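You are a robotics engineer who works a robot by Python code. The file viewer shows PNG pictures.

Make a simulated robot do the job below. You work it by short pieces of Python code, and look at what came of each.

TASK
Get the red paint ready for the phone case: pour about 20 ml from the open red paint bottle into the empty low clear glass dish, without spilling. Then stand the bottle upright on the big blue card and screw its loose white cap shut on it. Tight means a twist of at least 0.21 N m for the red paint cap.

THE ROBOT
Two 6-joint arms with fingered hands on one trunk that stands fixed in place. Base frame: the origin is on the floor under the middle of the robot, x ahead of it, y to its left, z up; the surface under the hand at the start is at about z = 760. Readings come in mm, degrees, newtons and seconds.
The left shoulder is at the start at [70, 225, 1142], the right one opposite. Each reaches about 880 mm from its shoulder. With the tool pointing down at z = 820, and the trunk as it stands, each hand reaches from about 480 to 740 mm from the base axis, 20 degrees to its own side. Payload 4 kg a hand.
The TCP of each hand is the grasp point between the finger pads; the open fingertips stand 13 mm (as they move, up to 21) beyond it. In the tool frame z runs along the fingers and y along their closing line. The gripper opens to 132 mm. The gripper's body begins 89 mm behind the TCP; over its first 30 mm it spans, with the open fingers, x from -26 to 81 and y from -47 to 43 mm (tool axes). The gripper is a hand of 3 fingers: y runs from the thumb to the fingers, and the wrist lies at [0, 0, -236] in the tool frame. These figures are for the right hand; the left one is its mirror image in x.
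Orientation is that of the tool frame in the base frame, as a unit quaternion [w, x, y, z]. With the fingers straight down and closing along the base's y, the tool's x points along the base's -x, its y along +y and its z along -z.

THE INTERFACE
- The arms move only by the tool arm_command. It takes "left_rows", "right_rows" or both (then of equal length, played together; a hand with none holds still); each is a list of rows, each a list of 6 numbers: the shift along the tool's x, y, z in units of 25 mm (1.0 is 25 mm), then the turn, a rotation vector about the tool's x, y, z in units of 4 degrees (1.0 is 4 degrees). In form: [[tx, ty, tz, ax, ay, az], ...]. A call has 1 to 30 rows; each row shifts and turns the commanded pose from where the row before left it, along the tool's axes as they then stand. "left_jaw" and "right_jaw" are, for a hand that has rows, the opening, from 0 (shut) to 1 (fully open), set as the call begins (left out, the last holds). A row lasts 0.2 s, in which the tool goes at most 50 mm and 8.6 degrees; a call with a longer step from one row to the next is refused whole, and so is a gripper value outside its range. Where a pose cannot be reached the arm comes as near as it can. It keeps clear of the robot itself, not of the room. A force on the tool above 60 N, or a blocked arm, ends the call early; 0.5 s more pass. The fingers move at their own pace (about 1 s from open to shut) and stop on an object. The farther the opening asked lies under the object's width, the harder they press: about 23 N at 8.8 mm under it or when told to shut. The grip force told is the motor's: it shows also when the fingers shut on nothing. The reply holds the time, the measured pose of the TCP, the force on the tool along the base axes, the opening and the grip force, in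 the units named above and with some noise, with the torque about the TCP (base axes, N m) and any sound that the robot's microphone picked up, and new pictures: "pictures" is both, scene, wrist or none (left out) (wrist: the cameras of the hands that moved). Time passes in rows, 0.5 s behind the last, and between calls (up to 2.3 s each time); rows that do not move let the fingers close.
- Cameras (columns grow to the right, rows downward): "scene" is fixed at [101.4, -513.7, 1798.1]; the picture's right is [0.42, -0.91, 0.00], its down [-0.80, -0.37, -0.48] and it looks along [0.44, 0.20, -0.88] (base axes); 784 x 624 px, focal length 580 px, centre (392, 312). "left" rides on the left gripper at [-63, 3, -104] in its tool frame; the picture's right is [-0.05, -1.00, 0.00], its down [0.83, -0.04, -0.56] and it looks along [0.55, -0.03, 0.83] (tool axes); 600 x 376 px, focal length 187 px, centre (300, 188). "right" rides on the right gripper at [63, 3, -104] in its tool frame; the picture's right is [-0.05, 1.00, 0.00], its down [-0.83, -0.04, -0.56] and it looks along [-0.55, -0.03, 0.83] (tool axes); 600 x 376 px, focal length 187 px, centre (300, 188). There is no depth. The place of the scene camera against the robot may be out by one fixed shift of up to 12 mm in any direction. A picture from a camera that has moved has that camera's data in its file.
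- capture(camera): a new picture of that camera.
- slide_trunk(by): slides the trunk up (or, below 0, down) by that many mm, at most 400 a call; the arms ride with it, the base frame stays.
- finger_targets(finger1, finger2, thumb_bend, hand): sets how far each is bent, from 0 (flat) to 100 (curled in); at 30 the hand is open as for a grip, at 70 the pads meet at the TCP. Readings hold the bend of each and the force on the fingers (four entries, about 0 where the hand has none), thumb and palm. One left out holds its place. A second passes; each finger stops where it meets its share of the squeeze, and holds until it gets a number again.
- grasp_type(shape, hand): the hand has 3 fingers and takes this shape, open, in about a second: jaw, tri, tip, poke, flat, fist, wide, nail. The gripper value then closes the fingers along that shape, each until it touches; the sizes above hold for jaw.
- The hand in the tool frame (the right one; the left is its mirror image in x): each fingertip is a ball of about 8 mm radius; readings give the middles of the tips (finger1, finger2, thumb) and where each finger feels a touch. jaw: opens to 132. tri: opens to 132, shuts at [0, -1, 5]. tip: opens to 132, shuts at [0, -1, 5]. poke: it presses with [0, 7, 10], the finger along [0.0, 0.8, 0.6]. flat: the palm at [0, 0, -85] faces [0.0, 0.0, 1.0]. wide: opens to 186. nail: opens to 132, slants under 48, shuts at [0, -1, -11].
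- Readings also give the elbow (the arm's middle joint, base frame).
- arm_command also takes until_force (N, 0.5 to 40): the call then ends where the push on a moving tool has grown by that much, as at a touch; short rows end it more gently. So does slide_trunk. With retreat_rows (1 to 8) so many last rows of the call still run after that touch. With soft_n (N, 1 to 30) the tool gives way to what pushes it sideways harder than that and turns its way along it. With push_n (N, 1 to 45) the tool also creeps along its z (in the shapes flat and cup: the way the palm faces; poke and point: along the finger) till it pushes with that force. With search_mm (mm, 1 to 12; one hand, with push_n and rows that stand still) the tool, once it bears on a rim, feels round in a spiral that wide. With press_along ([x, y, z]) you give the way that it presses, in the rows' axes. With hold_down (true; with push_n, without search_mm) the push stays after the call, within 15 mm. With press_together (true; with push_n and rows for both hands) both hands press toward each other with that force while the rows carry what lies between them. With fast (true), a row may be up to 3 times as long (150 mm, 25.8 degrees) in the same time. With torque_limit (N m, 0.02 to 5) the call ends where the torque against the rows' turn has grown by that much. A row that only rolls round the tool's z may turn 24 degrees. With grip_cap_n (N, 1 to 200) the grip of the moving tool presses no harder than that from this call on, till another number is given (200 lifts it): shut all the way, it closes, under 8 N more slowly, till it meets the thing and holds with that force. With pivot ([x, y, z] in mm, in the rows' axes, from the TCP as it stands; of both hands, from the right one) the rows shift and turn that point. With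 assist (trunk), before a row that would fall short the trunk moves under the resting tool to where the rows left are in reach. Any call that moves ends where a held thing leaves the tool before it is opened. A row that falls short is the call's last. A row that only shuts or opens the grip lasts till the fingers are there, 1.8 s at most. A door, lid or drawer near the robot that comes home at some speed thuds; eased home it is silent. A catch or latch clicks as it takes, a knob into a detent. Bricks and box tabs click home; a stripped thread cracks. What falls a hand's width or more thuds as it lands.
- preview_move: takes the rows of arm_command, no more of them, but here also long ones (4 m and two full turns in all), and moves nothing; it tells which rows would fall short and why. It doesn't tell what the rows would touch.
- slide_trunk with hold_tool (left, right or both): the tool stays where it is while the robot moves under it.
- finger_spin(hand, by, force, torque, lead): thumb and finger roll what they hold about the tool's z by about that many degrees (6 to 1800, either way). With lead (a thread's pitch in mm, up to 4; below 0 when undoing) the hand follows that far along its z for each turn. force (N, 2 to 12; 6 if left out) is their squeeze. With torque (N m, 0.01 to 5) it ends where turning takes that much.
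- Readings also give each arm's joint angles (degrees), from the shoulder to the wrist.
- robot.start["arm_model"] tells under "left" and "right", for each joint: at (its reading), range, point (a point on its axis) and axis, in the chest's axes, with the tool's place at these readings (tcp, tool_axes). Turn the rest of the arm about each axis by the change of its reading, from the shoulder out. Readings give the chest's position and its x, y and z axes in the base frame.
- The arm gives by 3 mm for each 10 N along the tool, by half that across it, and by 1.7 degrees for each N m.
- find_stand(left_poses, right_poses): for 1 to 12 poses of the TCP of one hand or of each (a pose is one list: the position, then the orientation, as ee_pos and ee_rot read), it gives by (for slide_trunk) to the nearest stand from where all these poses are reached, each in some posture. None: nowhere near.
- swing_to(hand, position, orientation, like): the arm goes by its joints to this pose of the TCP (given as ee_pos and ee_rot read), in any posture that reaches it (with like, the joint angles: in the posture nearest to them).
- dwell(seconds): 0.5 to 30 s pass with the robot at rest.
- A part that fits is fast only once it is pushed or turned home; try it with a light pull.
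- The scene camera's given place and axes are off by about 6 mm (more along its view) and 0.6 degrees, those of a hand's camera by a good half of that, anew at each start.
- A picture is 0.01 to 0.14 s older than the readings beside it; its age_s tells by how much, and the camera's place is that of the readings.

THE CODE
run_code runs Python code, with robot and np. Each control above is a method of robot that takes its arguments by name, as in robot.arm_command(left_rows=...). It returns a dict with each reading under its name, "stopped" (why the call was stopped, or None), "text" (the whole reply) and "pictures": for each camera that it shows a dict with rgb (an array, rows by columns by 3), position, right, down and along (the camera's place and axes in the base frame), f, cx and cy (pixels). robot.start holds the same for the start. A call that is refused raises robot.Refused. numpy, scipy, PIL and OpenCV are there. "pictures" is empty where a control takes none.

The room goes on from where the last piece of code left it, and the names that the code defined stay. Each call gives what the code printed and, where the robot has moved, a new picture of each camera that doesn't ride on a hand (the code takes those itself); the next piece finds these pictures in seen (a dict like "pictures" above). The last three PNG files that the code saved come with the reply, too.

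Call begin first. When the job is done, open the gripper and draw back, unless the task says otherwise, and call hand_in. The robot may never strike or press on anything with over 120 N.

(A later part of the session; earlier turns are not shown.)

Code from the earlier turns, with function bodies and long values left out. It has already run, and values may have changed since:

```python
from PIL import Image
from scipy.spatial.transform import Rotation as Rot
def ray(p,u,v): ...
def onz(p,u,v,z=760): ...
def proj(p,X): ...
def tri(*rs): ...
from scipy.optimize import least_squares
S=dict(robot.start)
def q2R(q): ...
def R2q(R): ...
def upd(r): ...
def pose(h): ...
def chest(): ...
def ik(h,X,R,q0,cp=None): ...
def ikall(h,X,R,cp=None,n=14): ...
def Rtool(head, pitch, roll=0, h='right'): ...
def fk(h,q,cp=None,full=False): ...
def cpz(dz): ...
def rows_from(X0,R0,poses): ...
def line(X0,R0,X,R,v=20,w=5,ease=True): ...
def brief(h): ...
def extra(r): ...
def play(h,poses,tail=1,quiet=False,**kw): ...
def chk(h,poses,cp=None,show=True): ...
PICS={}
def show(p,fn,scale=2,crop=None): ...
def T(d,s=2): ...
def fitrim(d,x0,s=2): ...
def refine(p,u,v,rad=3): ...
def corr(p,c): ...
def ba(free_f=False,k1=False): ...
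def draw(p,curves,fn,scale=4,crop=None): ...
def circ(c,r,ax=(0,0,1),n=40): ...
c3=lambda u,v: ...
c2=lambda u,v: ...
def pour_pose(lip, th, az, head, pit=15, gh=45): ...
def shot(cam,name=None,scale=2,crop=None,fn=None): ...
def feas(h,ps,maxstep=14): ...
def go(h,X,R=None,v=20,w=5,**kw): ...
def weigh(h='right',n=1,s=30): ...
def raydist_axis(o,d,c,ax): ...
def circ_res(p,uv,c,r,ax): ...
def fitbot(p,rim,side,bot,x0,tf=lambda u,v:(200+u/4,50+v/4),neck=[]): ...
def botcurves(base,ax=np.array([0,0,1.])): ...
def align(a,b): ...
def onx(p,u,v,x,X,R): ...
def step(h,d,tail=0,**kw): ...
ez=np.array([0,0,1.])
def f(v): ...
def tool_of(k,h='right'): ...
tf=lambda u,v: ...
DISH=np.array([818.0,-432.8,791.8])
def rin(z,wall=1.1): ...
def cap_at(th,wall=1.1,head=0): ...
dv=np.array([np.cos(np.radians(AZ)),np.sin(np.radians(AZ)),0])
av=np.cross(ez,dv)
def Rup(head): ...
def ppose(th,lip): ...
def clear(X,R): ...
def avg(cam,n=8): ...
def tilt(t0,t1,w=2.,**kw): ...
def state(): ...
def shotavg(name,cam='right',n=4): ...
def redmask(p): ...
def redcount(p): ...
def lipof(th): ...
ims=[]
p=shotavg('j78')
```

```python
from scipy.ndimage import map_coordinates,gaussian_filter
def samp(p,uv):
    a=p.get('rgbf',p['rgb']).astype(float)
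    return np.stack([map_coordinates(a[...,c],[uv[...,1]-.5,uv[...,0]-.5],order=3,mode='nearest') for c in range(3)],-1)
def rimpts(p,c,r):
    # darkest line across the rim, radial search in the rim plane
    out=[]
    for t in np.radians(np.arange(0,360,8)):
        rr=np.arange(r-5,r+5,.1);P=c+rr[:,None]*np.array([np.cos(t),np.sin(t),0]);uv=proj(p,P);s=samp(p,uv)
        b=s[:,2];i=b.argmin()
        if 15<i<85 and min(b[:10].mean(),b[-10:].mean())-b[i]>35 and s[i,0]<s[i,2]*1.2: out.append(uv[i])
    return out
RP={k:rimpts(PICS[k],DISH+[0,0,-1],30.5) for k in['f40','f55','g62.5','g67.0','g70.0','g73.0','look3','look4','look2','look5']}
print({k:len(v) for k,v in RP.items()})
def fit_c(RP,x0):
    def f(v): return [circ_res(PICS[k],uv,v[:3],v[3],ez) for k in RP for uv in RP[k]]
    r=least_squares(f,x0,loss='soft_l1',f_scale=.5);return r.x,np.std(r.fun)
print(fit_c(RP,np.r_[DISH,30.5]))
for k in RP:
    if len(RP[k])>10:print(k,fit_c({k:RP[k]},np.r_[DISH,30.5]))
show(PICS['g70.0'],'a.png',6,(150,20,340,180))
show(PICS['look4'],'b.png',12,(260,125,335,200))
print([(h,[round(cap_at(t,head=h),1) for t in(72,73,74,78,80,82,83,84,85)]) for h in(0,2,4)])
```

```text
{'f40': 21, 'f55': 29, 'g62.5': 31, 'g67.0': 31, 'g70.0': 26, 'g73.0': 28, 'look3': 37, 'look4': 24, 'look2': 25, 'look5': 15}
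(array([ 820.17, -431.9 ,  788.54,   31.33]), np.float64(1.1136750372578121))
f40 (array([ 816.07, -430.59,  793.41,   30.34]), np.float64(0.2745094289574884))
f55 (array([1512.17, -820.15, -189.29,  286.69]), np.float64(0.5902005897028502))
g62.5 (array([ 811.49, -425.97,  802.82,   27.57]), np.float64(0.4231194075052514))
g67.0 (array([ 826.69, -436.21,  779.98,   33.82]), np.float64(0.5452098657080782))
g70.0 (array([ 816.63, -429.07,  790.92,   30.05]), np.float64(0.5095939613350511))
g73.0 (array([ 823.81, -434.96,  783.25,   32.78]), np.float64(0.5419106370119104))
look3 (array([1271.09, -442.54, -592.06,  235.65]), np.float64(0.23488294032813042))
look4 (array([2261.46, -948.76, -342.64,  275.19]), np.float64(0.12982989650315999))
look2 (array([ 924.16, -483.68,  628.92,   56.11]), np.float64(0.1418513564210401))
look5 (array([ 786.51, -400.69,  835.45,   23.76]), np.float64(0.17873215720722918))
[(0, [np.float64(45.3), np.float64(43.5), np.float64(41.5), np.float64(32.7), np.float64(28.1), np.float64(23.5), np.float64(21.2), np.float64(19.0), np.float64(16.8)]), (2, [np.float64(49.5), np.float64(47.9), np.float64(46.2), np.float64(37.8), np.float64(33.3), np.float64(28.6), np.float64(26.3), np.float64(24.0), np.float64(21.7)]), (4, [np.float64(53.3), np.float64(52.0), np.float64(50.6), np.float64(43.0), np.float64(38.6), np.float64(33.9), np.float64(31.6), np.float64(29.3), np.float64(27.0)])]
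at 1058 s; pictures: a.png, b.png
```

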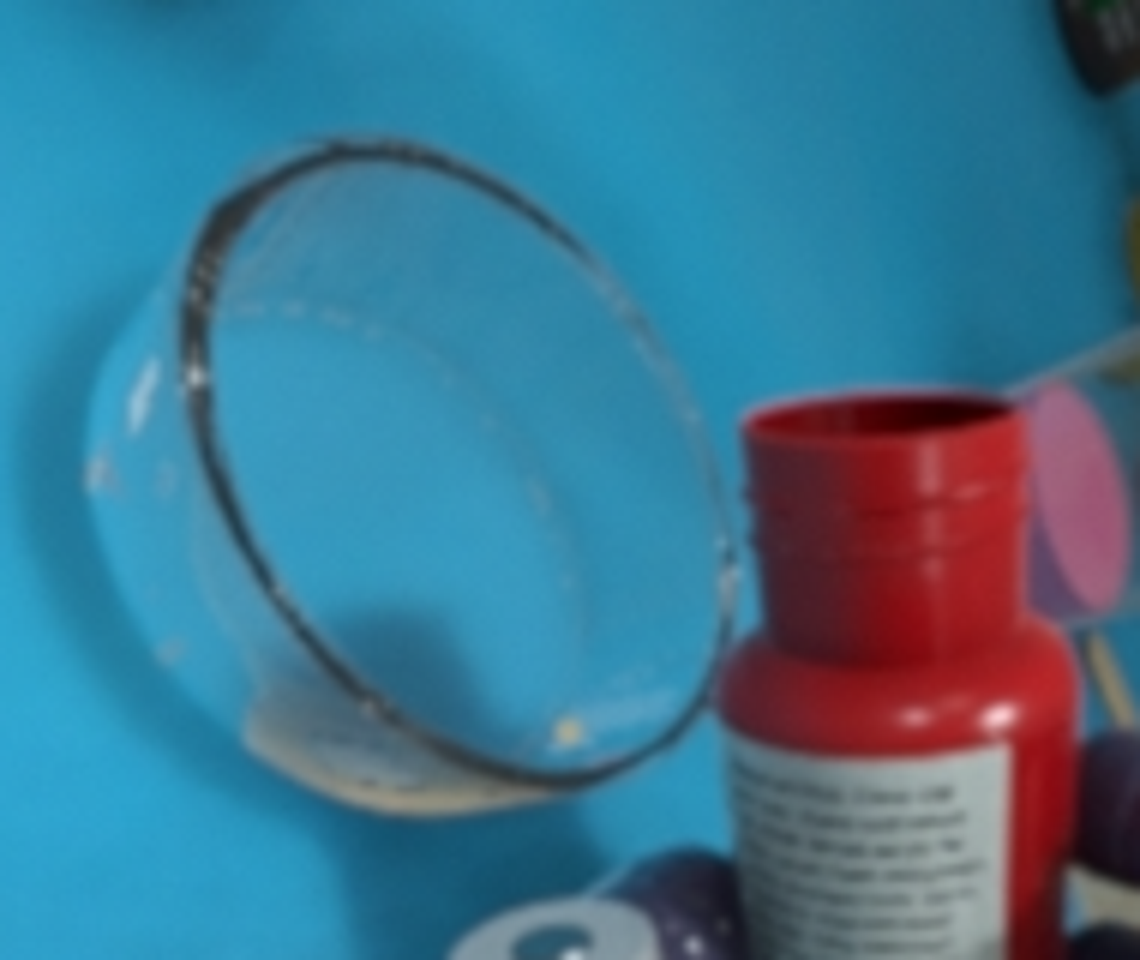

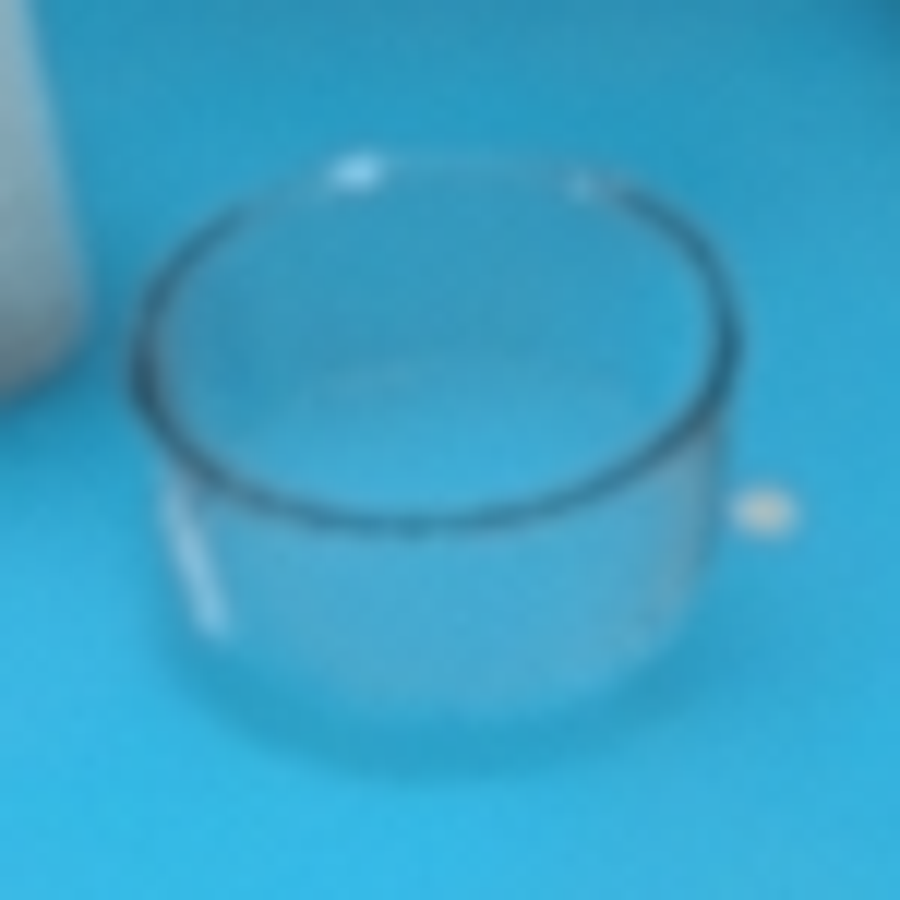

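```python
tilt(78,81.5,w=.5,tail=1);TH=81.5
ims=[]
for i,s in enumerate([0.5,4,15]):
    upd(robot.dwell(seconds=s));p=shot('right','k%d'%i,scale=0);print(S['time_s'],state(),redcount(p),S['right_mean force'])
    ims.append(p['rgb'][10:160,150:300])
Image.fromarray(np.hstack(ims)).resize((1350,450),Image.BICUBIC).save('b.png')
upd(robot.dwell(seconds=30))
w5=weigh(n=12)
p=shotavg('j81');show(p,'a.png',6,(150,5,340,165));print(state(),redcount(p))
```

```text
t=1059.5 right pos=[781.1, -463.5, 820.6] F=[1.1, -0.9, -0.9] T=[-0.04, -0.02, 0.01] open=30.2 grip=14.3 q=[109.2, 11.0, 0.0, 64.8, 69.8, 33.9, -41.6] stop=None
  > right joints allow a turn about the tool's z of: [220.0, -120.0]
1060.1 (np.float64(81.66), array([ 820.8, -431.9,  814.6])) 3918 [0.11, -0.34, -0.7]
1064.2 (np.float64(81.66), array([ 820.7, -432. ,  814.6])) 4805 [0.07, 0.02, -0.54]
1079.4 (np.float64(81.66), array([ 820.7, -432. ,  814.6])) 4981 [-0.01, 0.02, -0.57]
mean force [[-0.04, 0.08, -0.51], [0.01, -0.02, -0.57], [-0.05, -0.01, -0.49], [-0.02, -0.03, -0.55], [0.01, 0.0, -0.56], [-0.02, 0.04, -0.56], [-0.04, -0.02, -0.54], [-0.01, 0.07, -0.55], [-0.01, -0.05, -0.57], [0.0, 0.01, -0.58], [0.01, 0.0, -0.52], [-0.05, -0.08, -0.53]] [-0.018, -0.001, -0.544]
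(np.float64(81.66), array([ 820.7, -432. ,  814.7])) 5006
at 1470 s; pictures: scene, b.png, a.png
```

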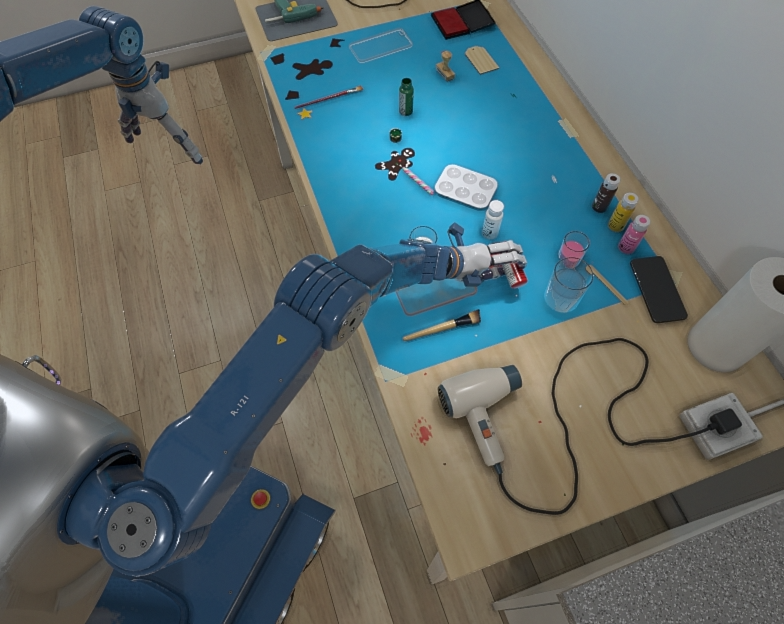

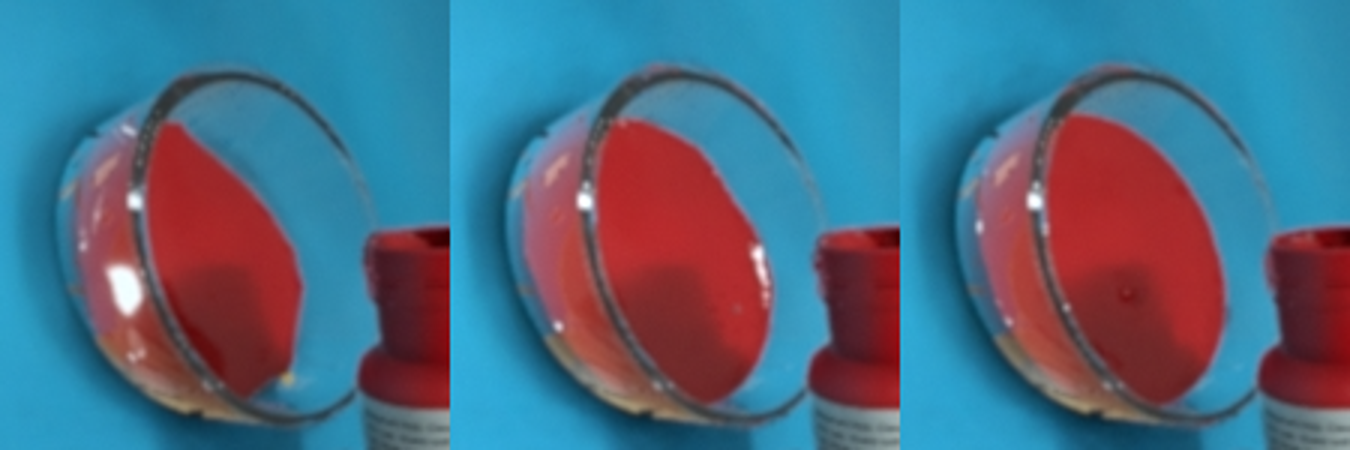

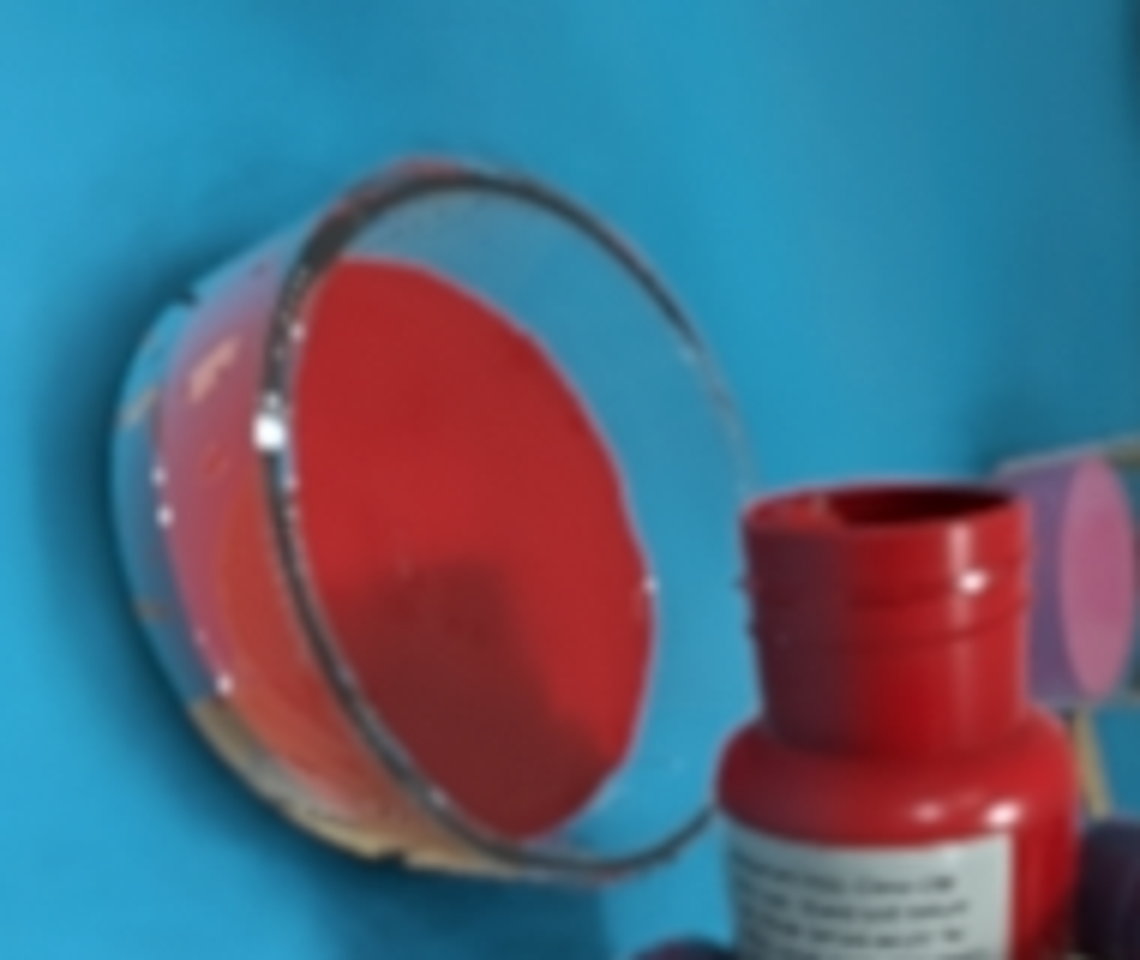

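```python
def rimfit(p,c0=np.array([818.5,-431,790.5]),r=30.7):
    c=c0.copy()
    for it in range(2):
        pts=rimpts(p,c,r)
        s=least_squares(lambda v:[circ_res(p,uv,v,r,ez) for uv in pts],c,loss='soft_l1',f_scale=.4);c=s.x
    return c,np.std(s.fun),len(pts)
def paintedge(p,c,angs,z=770):
    out=[]
    for t in np.radians(angs):
        rr=np.arange(15,42,.1);P=np.r_[c[:2],z]+rr[:,None]*np.array([np.cos(t),np.sin(t),0]);uv=proj(p,P);s=samp(p,uv)
        g=s[:,0]-s[:,2];mid=(g[:20].mean()+g[-20:].mean())/2
        i=np.argmax(g<mid)
        if g[:20].mean()>30 and g[-20:].mean()<-30: out.append(uv[i])
    return out
p=PICS['j81'];c,e,n=rimfit(p);print(c,e,n)
vd=c[:2]-p['position'][:2];a0=np.degrees(np.arctan2(vd[1],vd[0]));print(a0)
pe=paintedge(p,c,a0+np.arange(-88,89,4));print(len(pe))
s=least_squares(lambda v:[circ_res(p,uv,[c[0],c[1],v[0]],v[1],ez) for uv in pe],[771,29],loss='soft_l1',f_scale=.5);print('paint z,r',s.x,'below rim',c[2]-s.x[0],np.std(s.fun))
draw(p,[circ(c,30.7,n=90),circ([c[0],c[1],s.x[0]],s.x[1],n=90),circ([c[0],c[1],760.5],30.5,n=90)],'a.png',6,(150,5,340,165))
p=PICS['g70.0'];c,e,n=rimfit(p);print(c,e,n)
fl=[(150+u/6,20+v/6) for u,v in[(243,311),(292,308),(337,318),(375,332),(452,380),(490,425),(540,497),(570,580),(578,640)]]
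s=least_squares(lambda v:[circ_res(p,uv,[c[0],c[1],v[0]],v[1],ez) for uv in fl],[764,28]);print('floor z,r',s.x,'below rim',c[2]-s.x[0],np.std(s.fun))
draw(p,[circ(c,30.7,n=90),circ([c[0],c[1],s.x[0]],s.x[1],n=90),circ([c[0],c[1],760.5],30.5,n=90)],'b.png',6,(150,20,340,180))
```

```text
[ 820.   -431.69  789.39] 0.12003849717280723 14
-51.78220894360111
45
paint z,r [770.75  29.23] below rim 18.641025965305516 0.4830863256124794
[ 818.11 -430.27  788.75] 0.5605690490437725 30
floor z,r [762.85  26.99] below rim 25.903422415154637 0.3284442021271521
at 1470 s; pictures: a.png, b.png
```

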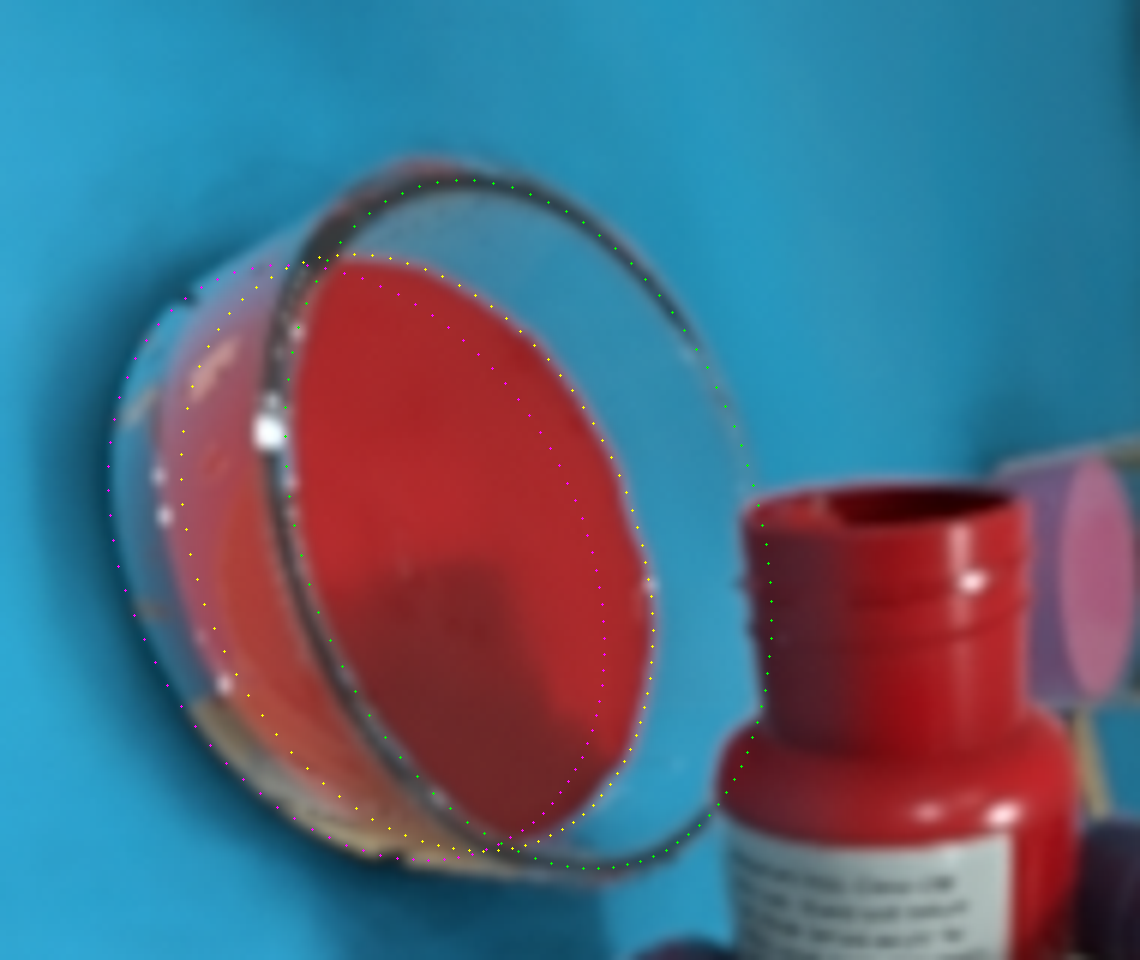

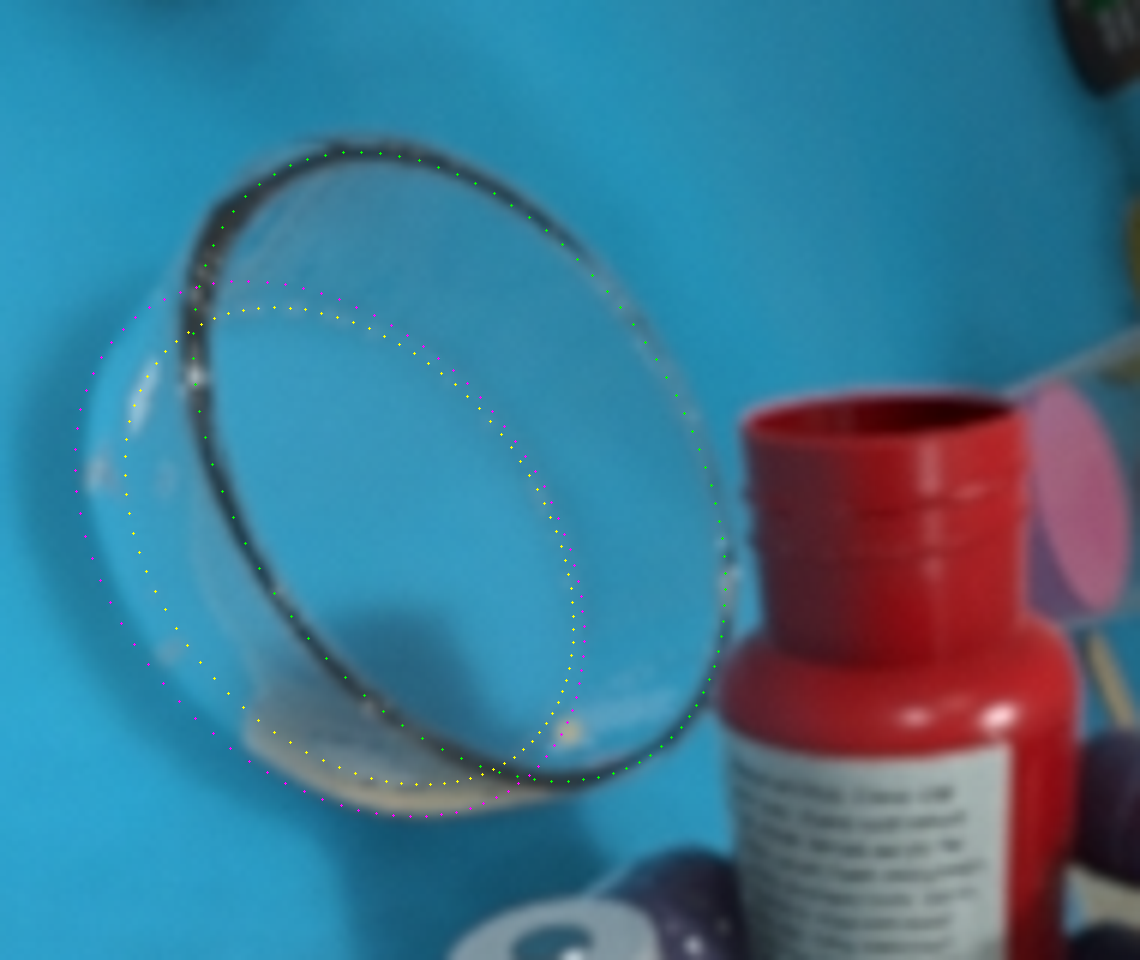

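```python
X,R=pose('right');th,lip=state()
Q=Rot.from_rotvec(av*np.radians(.62)).as_matrix()
play('right',[(lip+Q@(X-lip),Q@R)],tail=3)
print(state())
upd(robot.dwell(seconds=30));upd(robot.dwell(seconds=30))
w6=weigh(n=12)
p=shotavg('j82');print(state(),redcount(p))
c,e,n=rimfit(p);print(c,e,n)
pe=paintedge(p,c,a0+np.arange(-88,89,4))
s=least_squares(lambda v:[circ_res(p,uv,[c[0],c[1],v[0]],v[1],ez) for uv in pe],[771,29],loss='soft_l1',f_scale=.5);print('paint z,r',s.x,'below rim',c[2]-s.x[0],np.std(s.fun))
show(p,'a.png',6,(150,5,340,165))
```

```text
t=1470.7 right pos=[781.1, -463.2, 821.1] F=[0.3, -0.6, -0.2] T=[0.03, -0.03, 0.02] open=30.2 grip=14.0 q=[109.0, 10.6, 0.0, 64.3, 71.1, 34.5, -42.7] stop=None
  > right joints allow a turn about the tool's z of: [220.0, -120.0]
(np.float64(81.99), array([ 821. , -431.9,  814.7]))
mean force [[-0.06, 0.04, -0.56], [0.01, 0.05, -0.53], [-0.01, -0.04, -0.56], [0.01, -0.06, -0.53], [-0.03, 0.01, -0.53], [0.01, 0.02, -0.56], [0.01, -0.01, -0.55], [0.03, 0.02, -0.55], [-0.03, 0.05, -0.54], [0.04, -0.02, -0.52], [0.01, 0.0, -0.53], [-0.03, -0.02, -0.58]] [-0.003, 0.003, -0.545]
(np.float64(81.99), array([ 821.1, -431.8,  814.7])) 5023
[ 820.   -430.65  789.18] 0.13600429870509412 14
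paint z,r [770.59  29.22] below rim 18.59217891031483 0.5147920988826775
at 1891 s; pictures: scene, a.png
```

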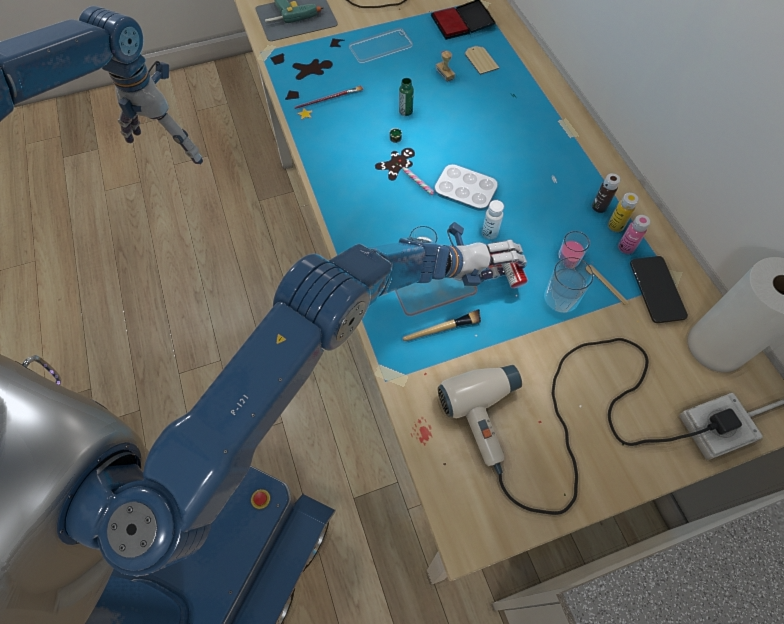

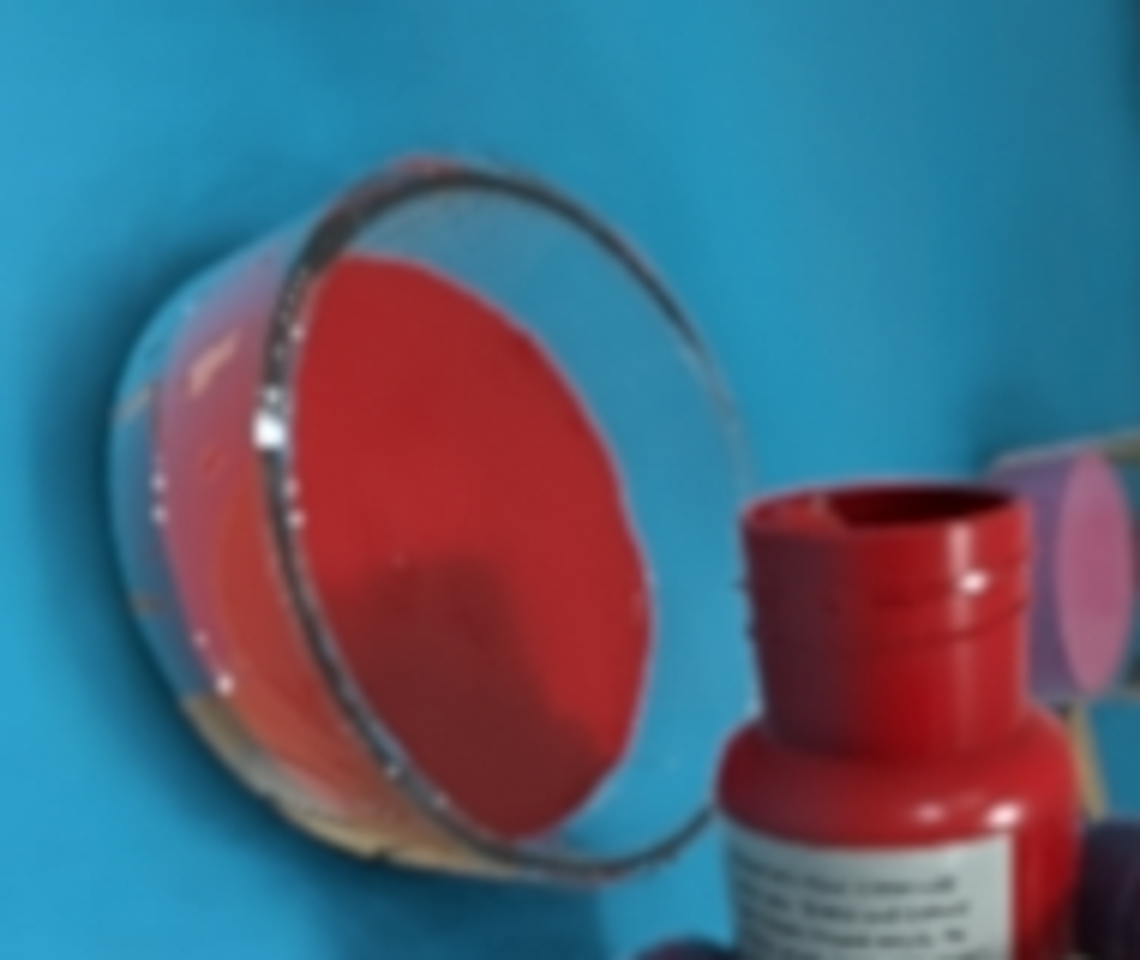

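```python
X,R=pose('right');th,lip=state()
Q=Rot.from_rotvec(av*np.radians(.6)).as_matrix()
play('right',[(lip+Q@(X-lip),Q@R)],tail=3)
print(state())
ims=[]
for i,s in enumerate([0.5,3,10]):
    upd(robot.dwell(seconds=s));p=shot('right','k%d'%i,scale=0);print(S['time_s'],state(),redcount(p))
    ims.append(p['rgb'][10:160,150:300])
Image.fromarray(np.hstack(ims)).resize((1350,450),Image.BICUBIC).save('b.png')
upd(robot.dwell(seconds=30))
def level(k):
    p=shotavg(k);print(state(),redcount(p))
    c,e,n=rimfit(p)
    pe=paintedge(p,c,a0+np.arange(-88,89,4))
    s=least_squares(lambda v:[circ_res(p,uv,[c[0],c[1],v[0]],v[1],ez) for uv in pe],[771,29],loss='soft_l1',f_scale=.5);print(c,'paint z,r',s.x,'below rim',c[2]-s.x[0],np.std(s.fun))
    show(p,'a.png',6,(150,5,340,165))
level('j83')
w7=weigh(n=12)
```

```text
t=1891.6 right pos=[781.4, -461.4, 820.8] F=[1.4, -0.4, -1.1] T=[0.0, -0.02, 0.01] open=30.1 grip=14.2 q=[109.0, 10.5, 0.0, 64.2, 71.6, 34.7, -44.0] stop=None
  > right joints allow a turn about the tool's z of: [220.0, -120.0]
(np.float64(83.02), array([ 821.1, -430. ,  813.5]))
1892.1 (np.float64(83.02), array([ 821.2, -429.9,  813.5])) 4973
1895.1 (np.float64(83.02), array([ 821.1, -430. ,  813.5])) 4976
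1905.1 (np.float64(83.02), array([ 821.1, -430. ,  813.5])) 4985
(np.float64(83.02), array([ 821.1, -430. ,  813.5])) 4971
[ 819.11 -432.04  790.07] paint z,r [771.38  29.27] below rim 18.687724805049584 0.4972188621353053
mean force [[-0.01, -0.01, -0.58], [0.03, -0.05, -0.49], [-0.01, -0.01, -0.56], [0.03, -0.02, -0.6], [-0.01, 0.0, -0.57], [0.09, -0.03, -0.55], [0.01, 0.03, -0.56], [0.01, -0.04, -0.56], [-0.01, -0.05, -0.54], [-0.03, -0.02, -0.51], [-0.03, 0.02, -0.55], [0.03, -0.03, -0.51]] [0.008, -0.017, -0.548]
at 2295 s; pictures: scene, b.png, a.png
```

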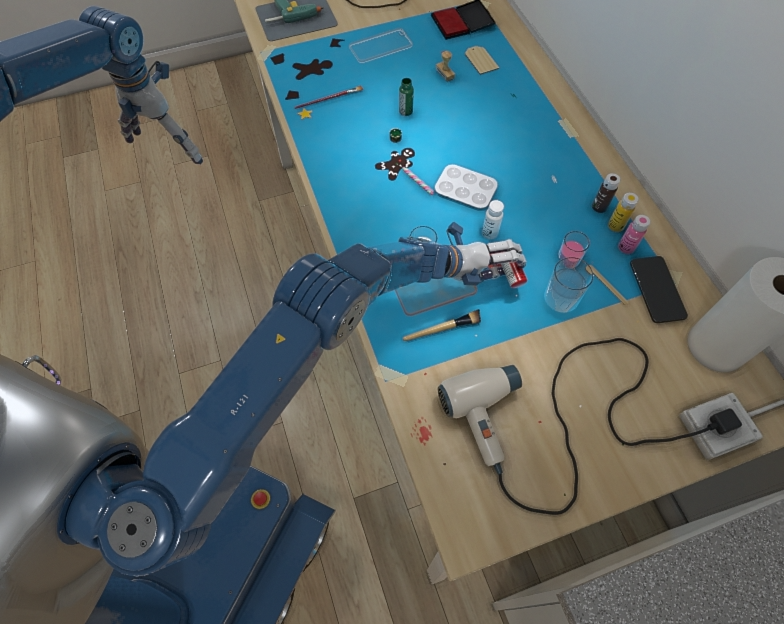

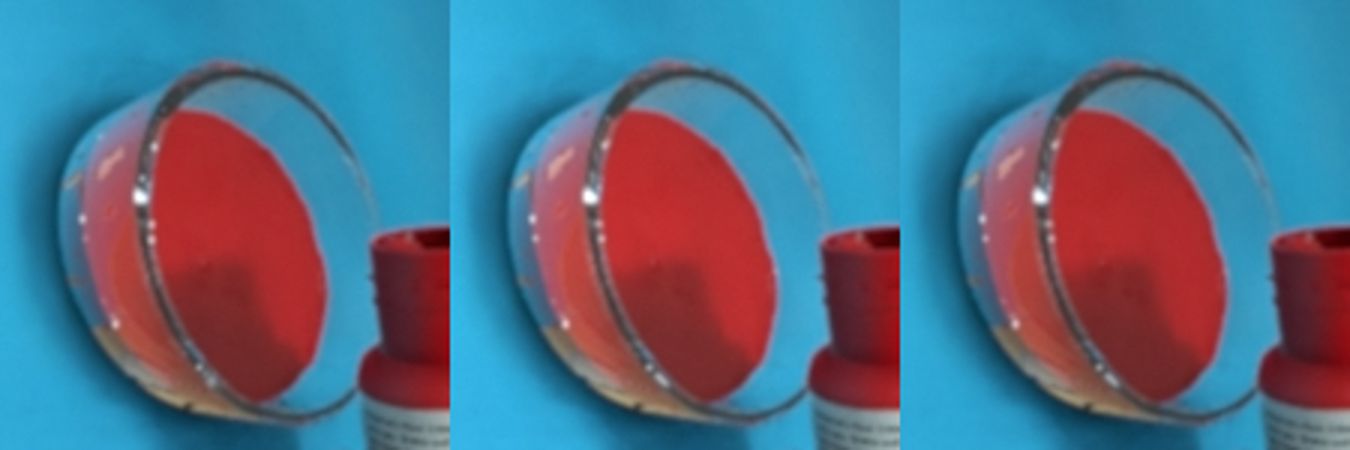

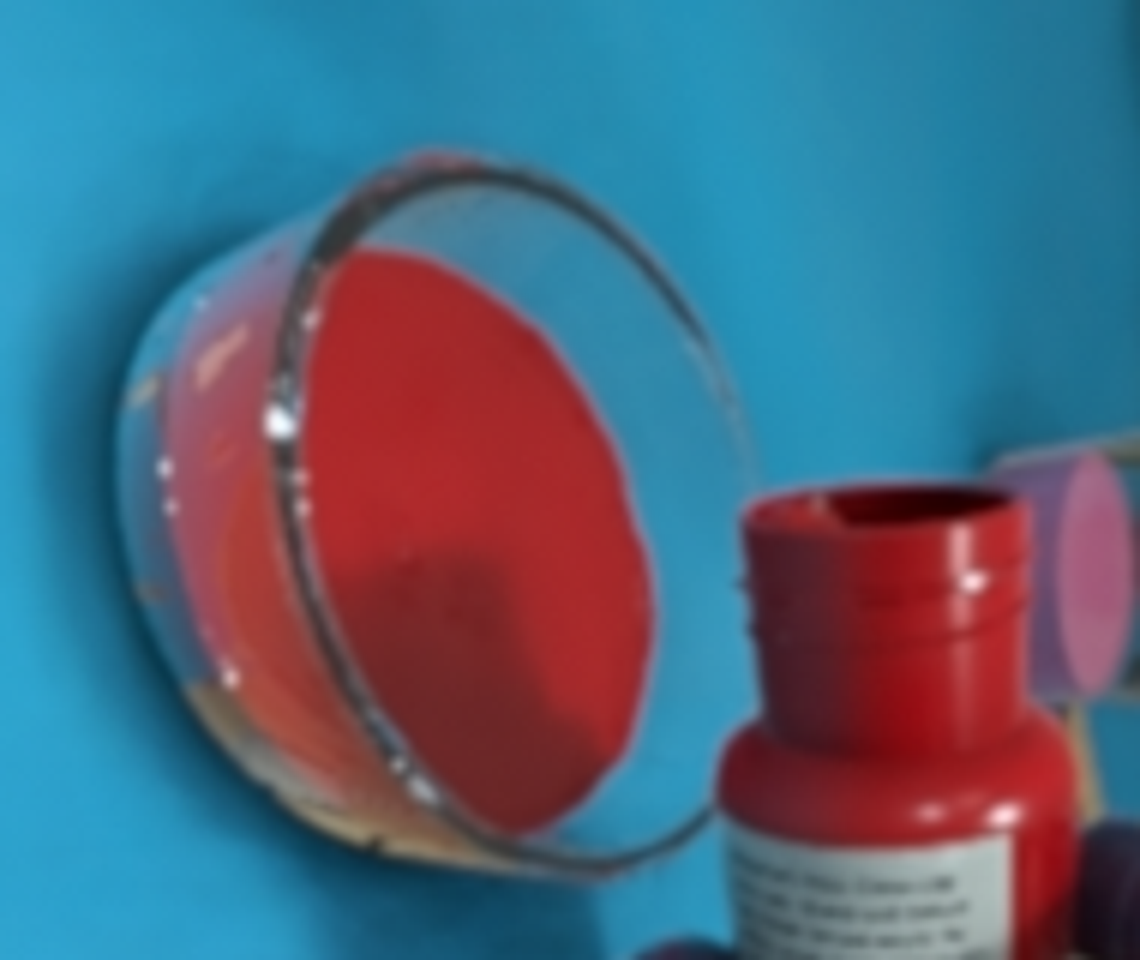

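```python
tilt(83,79.5,w=1.,tail=1)
p=shot('right','k0',scale=0);ims=[p['rgb'][10:160,150:300]]
tilt(79.5,82.3,w=.6,tail=1);TH=82.3
for i,s in enumerate([1,5]):
    upd(robot.dwell(seconds=s));p=shot('right','k%d'%i,scale=0);print(S['time_s'],state(),redcount(p))
    ims.append(p['rgb'][10:160,150:300])
Image.fromarray(np.hstack(ims)).resize((1350,450),Image.BICUBIC).save('b.png')
level('j84')
```

```text
t=2296.3 right pos=[781.0, -463.0, 821.1] F=[-0.5, 0.2, -0.5] T=[-0.02, -0.01, -0.01] open=29.6 grip=14.4 q=[109.7, 11.5, 0.0, 66.5, 65.0, 33.9, -35.5] stop=None
  > right joints allow a turn about the tool's z of: [210.0, -130.0]
t=2297.6 right pos=[779.9, -461.9, 821.9] F=[0.1, 0.2, -0.1] T=[0.0, -0.04, -0.01] open=29.6 grip=14.4 q=[109.3, 10.7, 0.0, 64.9, 70.3, 34.7, -42.1] stop=None
  > right joints allow a turn about the tool's z of: [220.0, -120.0]
2298.6 (np.float64(82.29), array([ 819.8, -430.5,  815.1])) 4879
2303.6 (np.float64(82.29), array([ 819.8, -430.5,  815.1])) 4880
(np.float64(82.29), array([ 819.8, -430.5,  815.1])) 4881
[ 818.91 -431.71  789.77] paint z,r [771.35  29.1 ] below rim 18.41862374584548 0.4686942372263901
at 2304 s; pictures: scene, b.png, a.png
```

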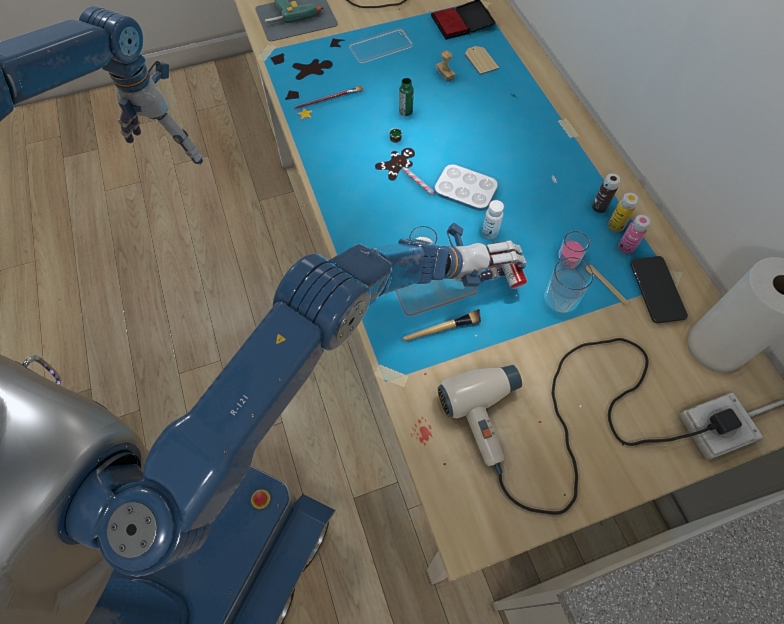

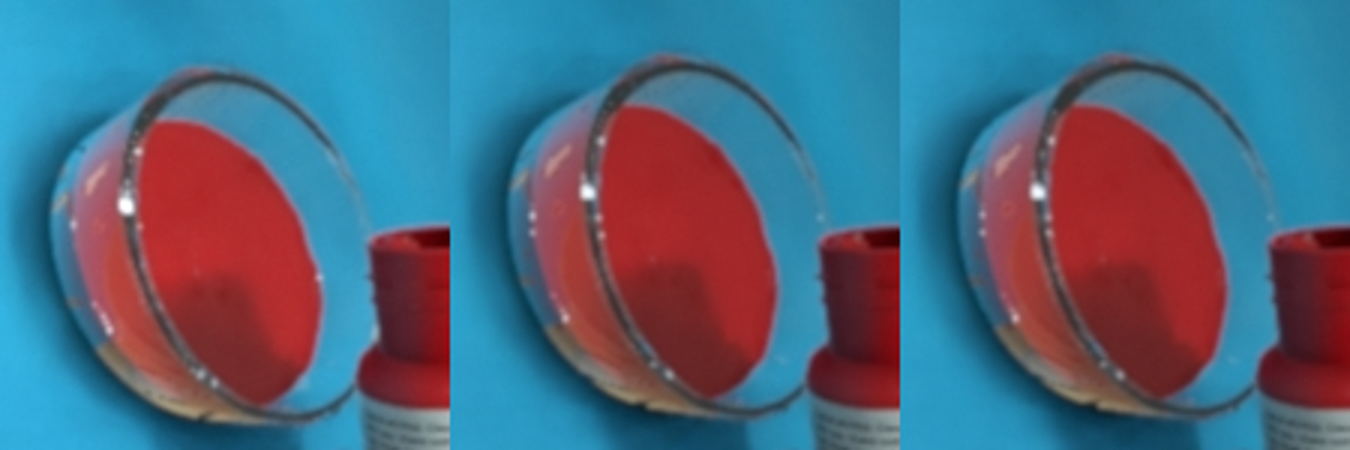

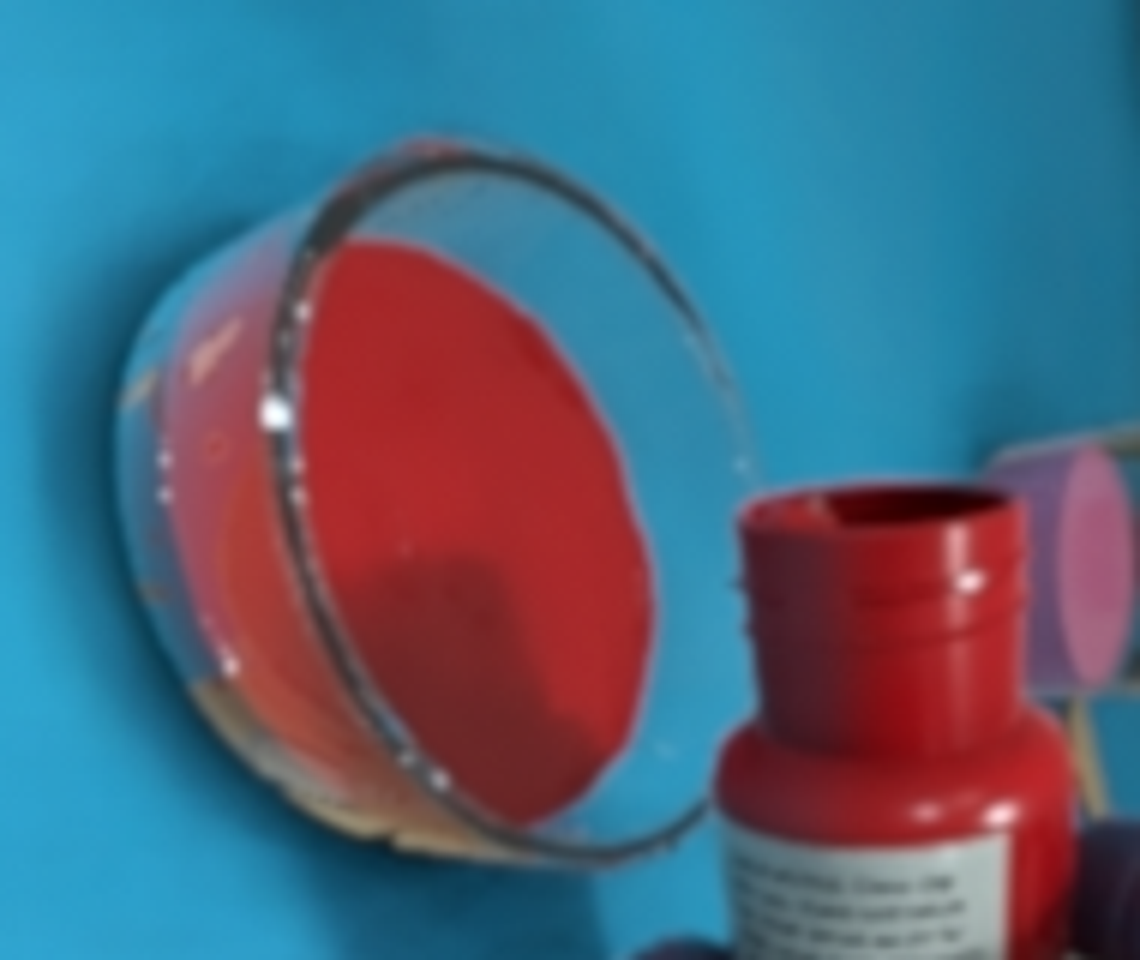

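```python
tilt(82.3,75,w=1.2,tail=1)
p=shot('right','k0',scale=0);ims=[p['rgb'][10:160,150:300]]
tilt(75,82.4,w=.8,tail=1);TH=82.4
for i,s in enumerate([1,5]):
    upd(robot.dwell(seconds=s));p=shot('right','k%d'%i,scale=0);print(S['time_s'],state(),redcount(p))
    ims.append(p['rgb'][10:160,150:300])
Image.fromarray(np.hstack(ims)).resize((1350,450),Image.BICUBIC).save('b.png')
level('j85')
```

```text
t=2305.3 right pos=[779.8, -465.0, 818.7] F=[0.2, 0.5, -0.5] T=[-0.03, 0.02, 0.04] open=29.6 grip=14.2 q=[110.2, 12.5, 0.0, 67.9, 60.4, 32.5, -28.0] stop=None
  > right joints allow a turn about the tool's z of: [200.0, -140.0]
t=2308.2 right pos=[782.0, -460.7, 821.1] F=[-0.6, 0.5, -0.8] T=[-0.04, 0.01, -0.04] open=29.6 grip=14.2 q=[109.2, 10.6, 0.0, 65.0, 69.4, 34.6, -41.0] stop=None
  > right joints allow a turn about the tool's z of: [220.0, -120.0]
2309.3 (np.float64(81.83), array([ 821.7, -429.4,  814.7])) 4888
2314.4 (np.float64(81.83), array([ 821.7, -429.4,  814.7])) 4886
(np.float64(81.83), array([ 821.7, -429.4,  814.7])) 4886
[ 818.86 -431.58  790.29] paint z,r [771.77  29.26] below rim 18.520311561707445 0.45556438679619715
at 2314 s; pictures: scene, b.png, a.png
```

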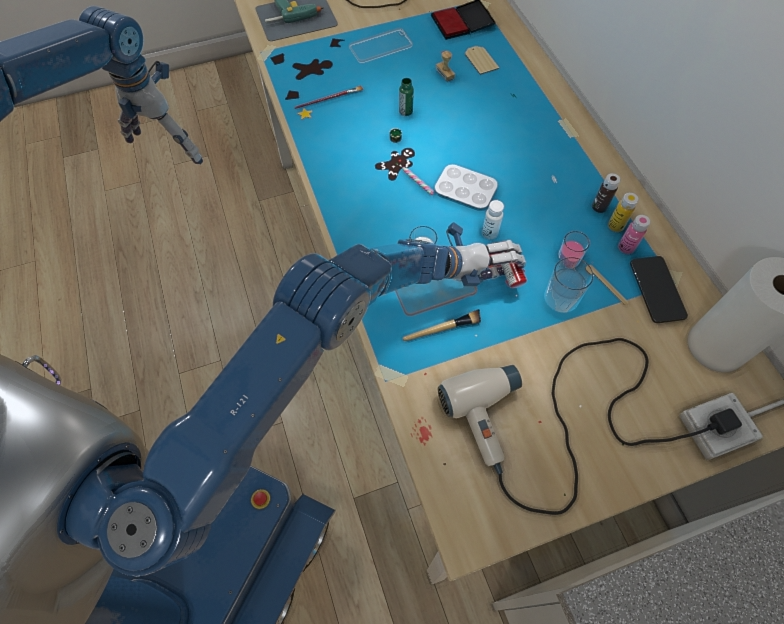

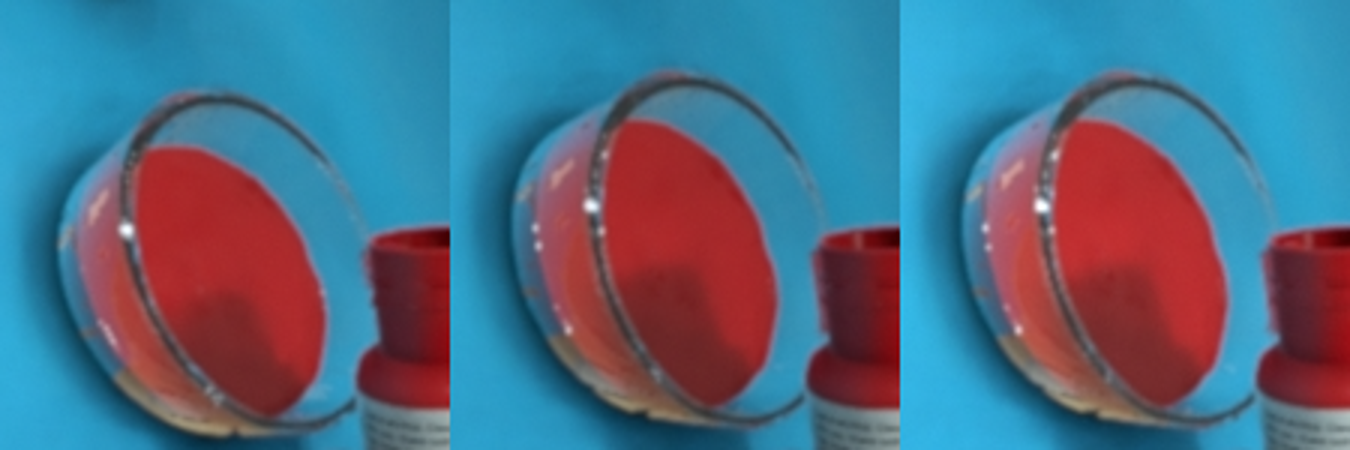

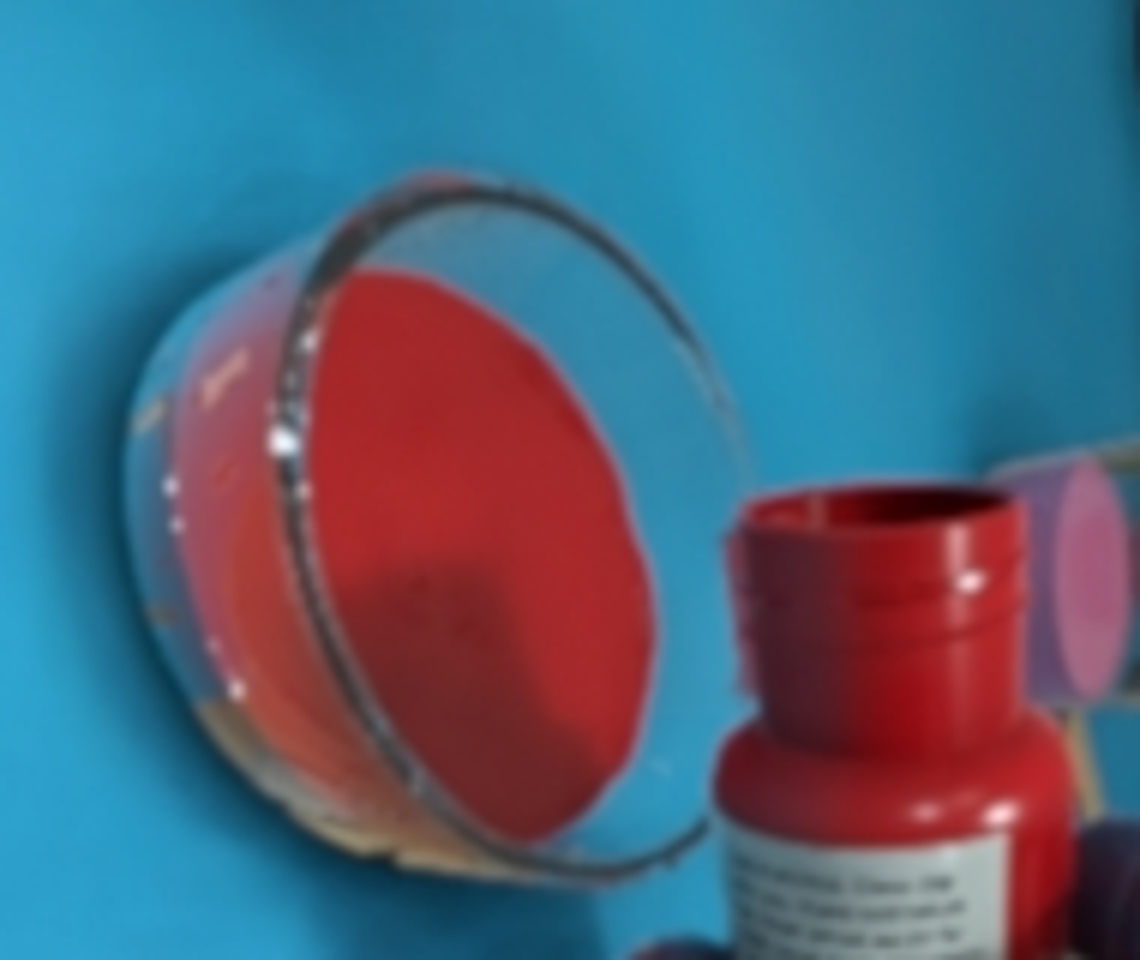

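```python
tilt(81.8,77.5,w=1.2,tail=0)
tilt(77.5,83.1,w=.8,tail=1);TH=83.1
ims=[]
for i,s in enumerate([1,3,5]):
    upd(robot.dwell(seconds=s));p=shot('right','k%d'%i,scale=0);print(S['time_s'],state(),redcount(p))
    ims.append(p['rgb'][10:160,150:300])
Image.fromarray(np.hstack(ims)).resize((1350,450),Image.BICUBIC).save('b.png')
level('j86')
```

```text
t=2315.5 right pos=[779.3, -461.9, 819.9] F=[-0.5, 0.1, -0.7] T=[0.02, -0.01, 0.06] open=29.6 grip=13.3 q=[110.2, 11.8, 0.0, 67.5, 63.5, 33.5, -32.6] stop=None
  > right joints allow a turn about the tool's z of: [210.0, -130.0]
t=2317.2 right pos=[780.7, -461.7, 820.6] F=[-0.8, -0.1, -1.0] T=[0.01, -0.01, 0.02] open=29.6 grip=13.6 q=[109.0, 10.4, 0.0, 64.5, 70.8, 35.1, -42.7] stop=None
  > right joints allow a turn about the tool's z of: [220.0, -120.0]
2318.2 (np.float64(83.15), array([ 820.7, -430.8,  813.7])) 4977
2321.2 (np.float64(83.15), array([ 820.6, -430.7,  813.7])) 4959
2326.2 (np.float64(83.15), array([ 820.7, -430.7,  813.7])) 4951
(np.float64(83.15), array([ 820.7, -430.7,  813.7])) 4948
[ 819.44 -430.98  789.89] paint z,r [771.36  29.2 ] below rim 18.52797594791764 0.4636316518203865
at 2326 s; pictures: scene, b.png, a.png
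```

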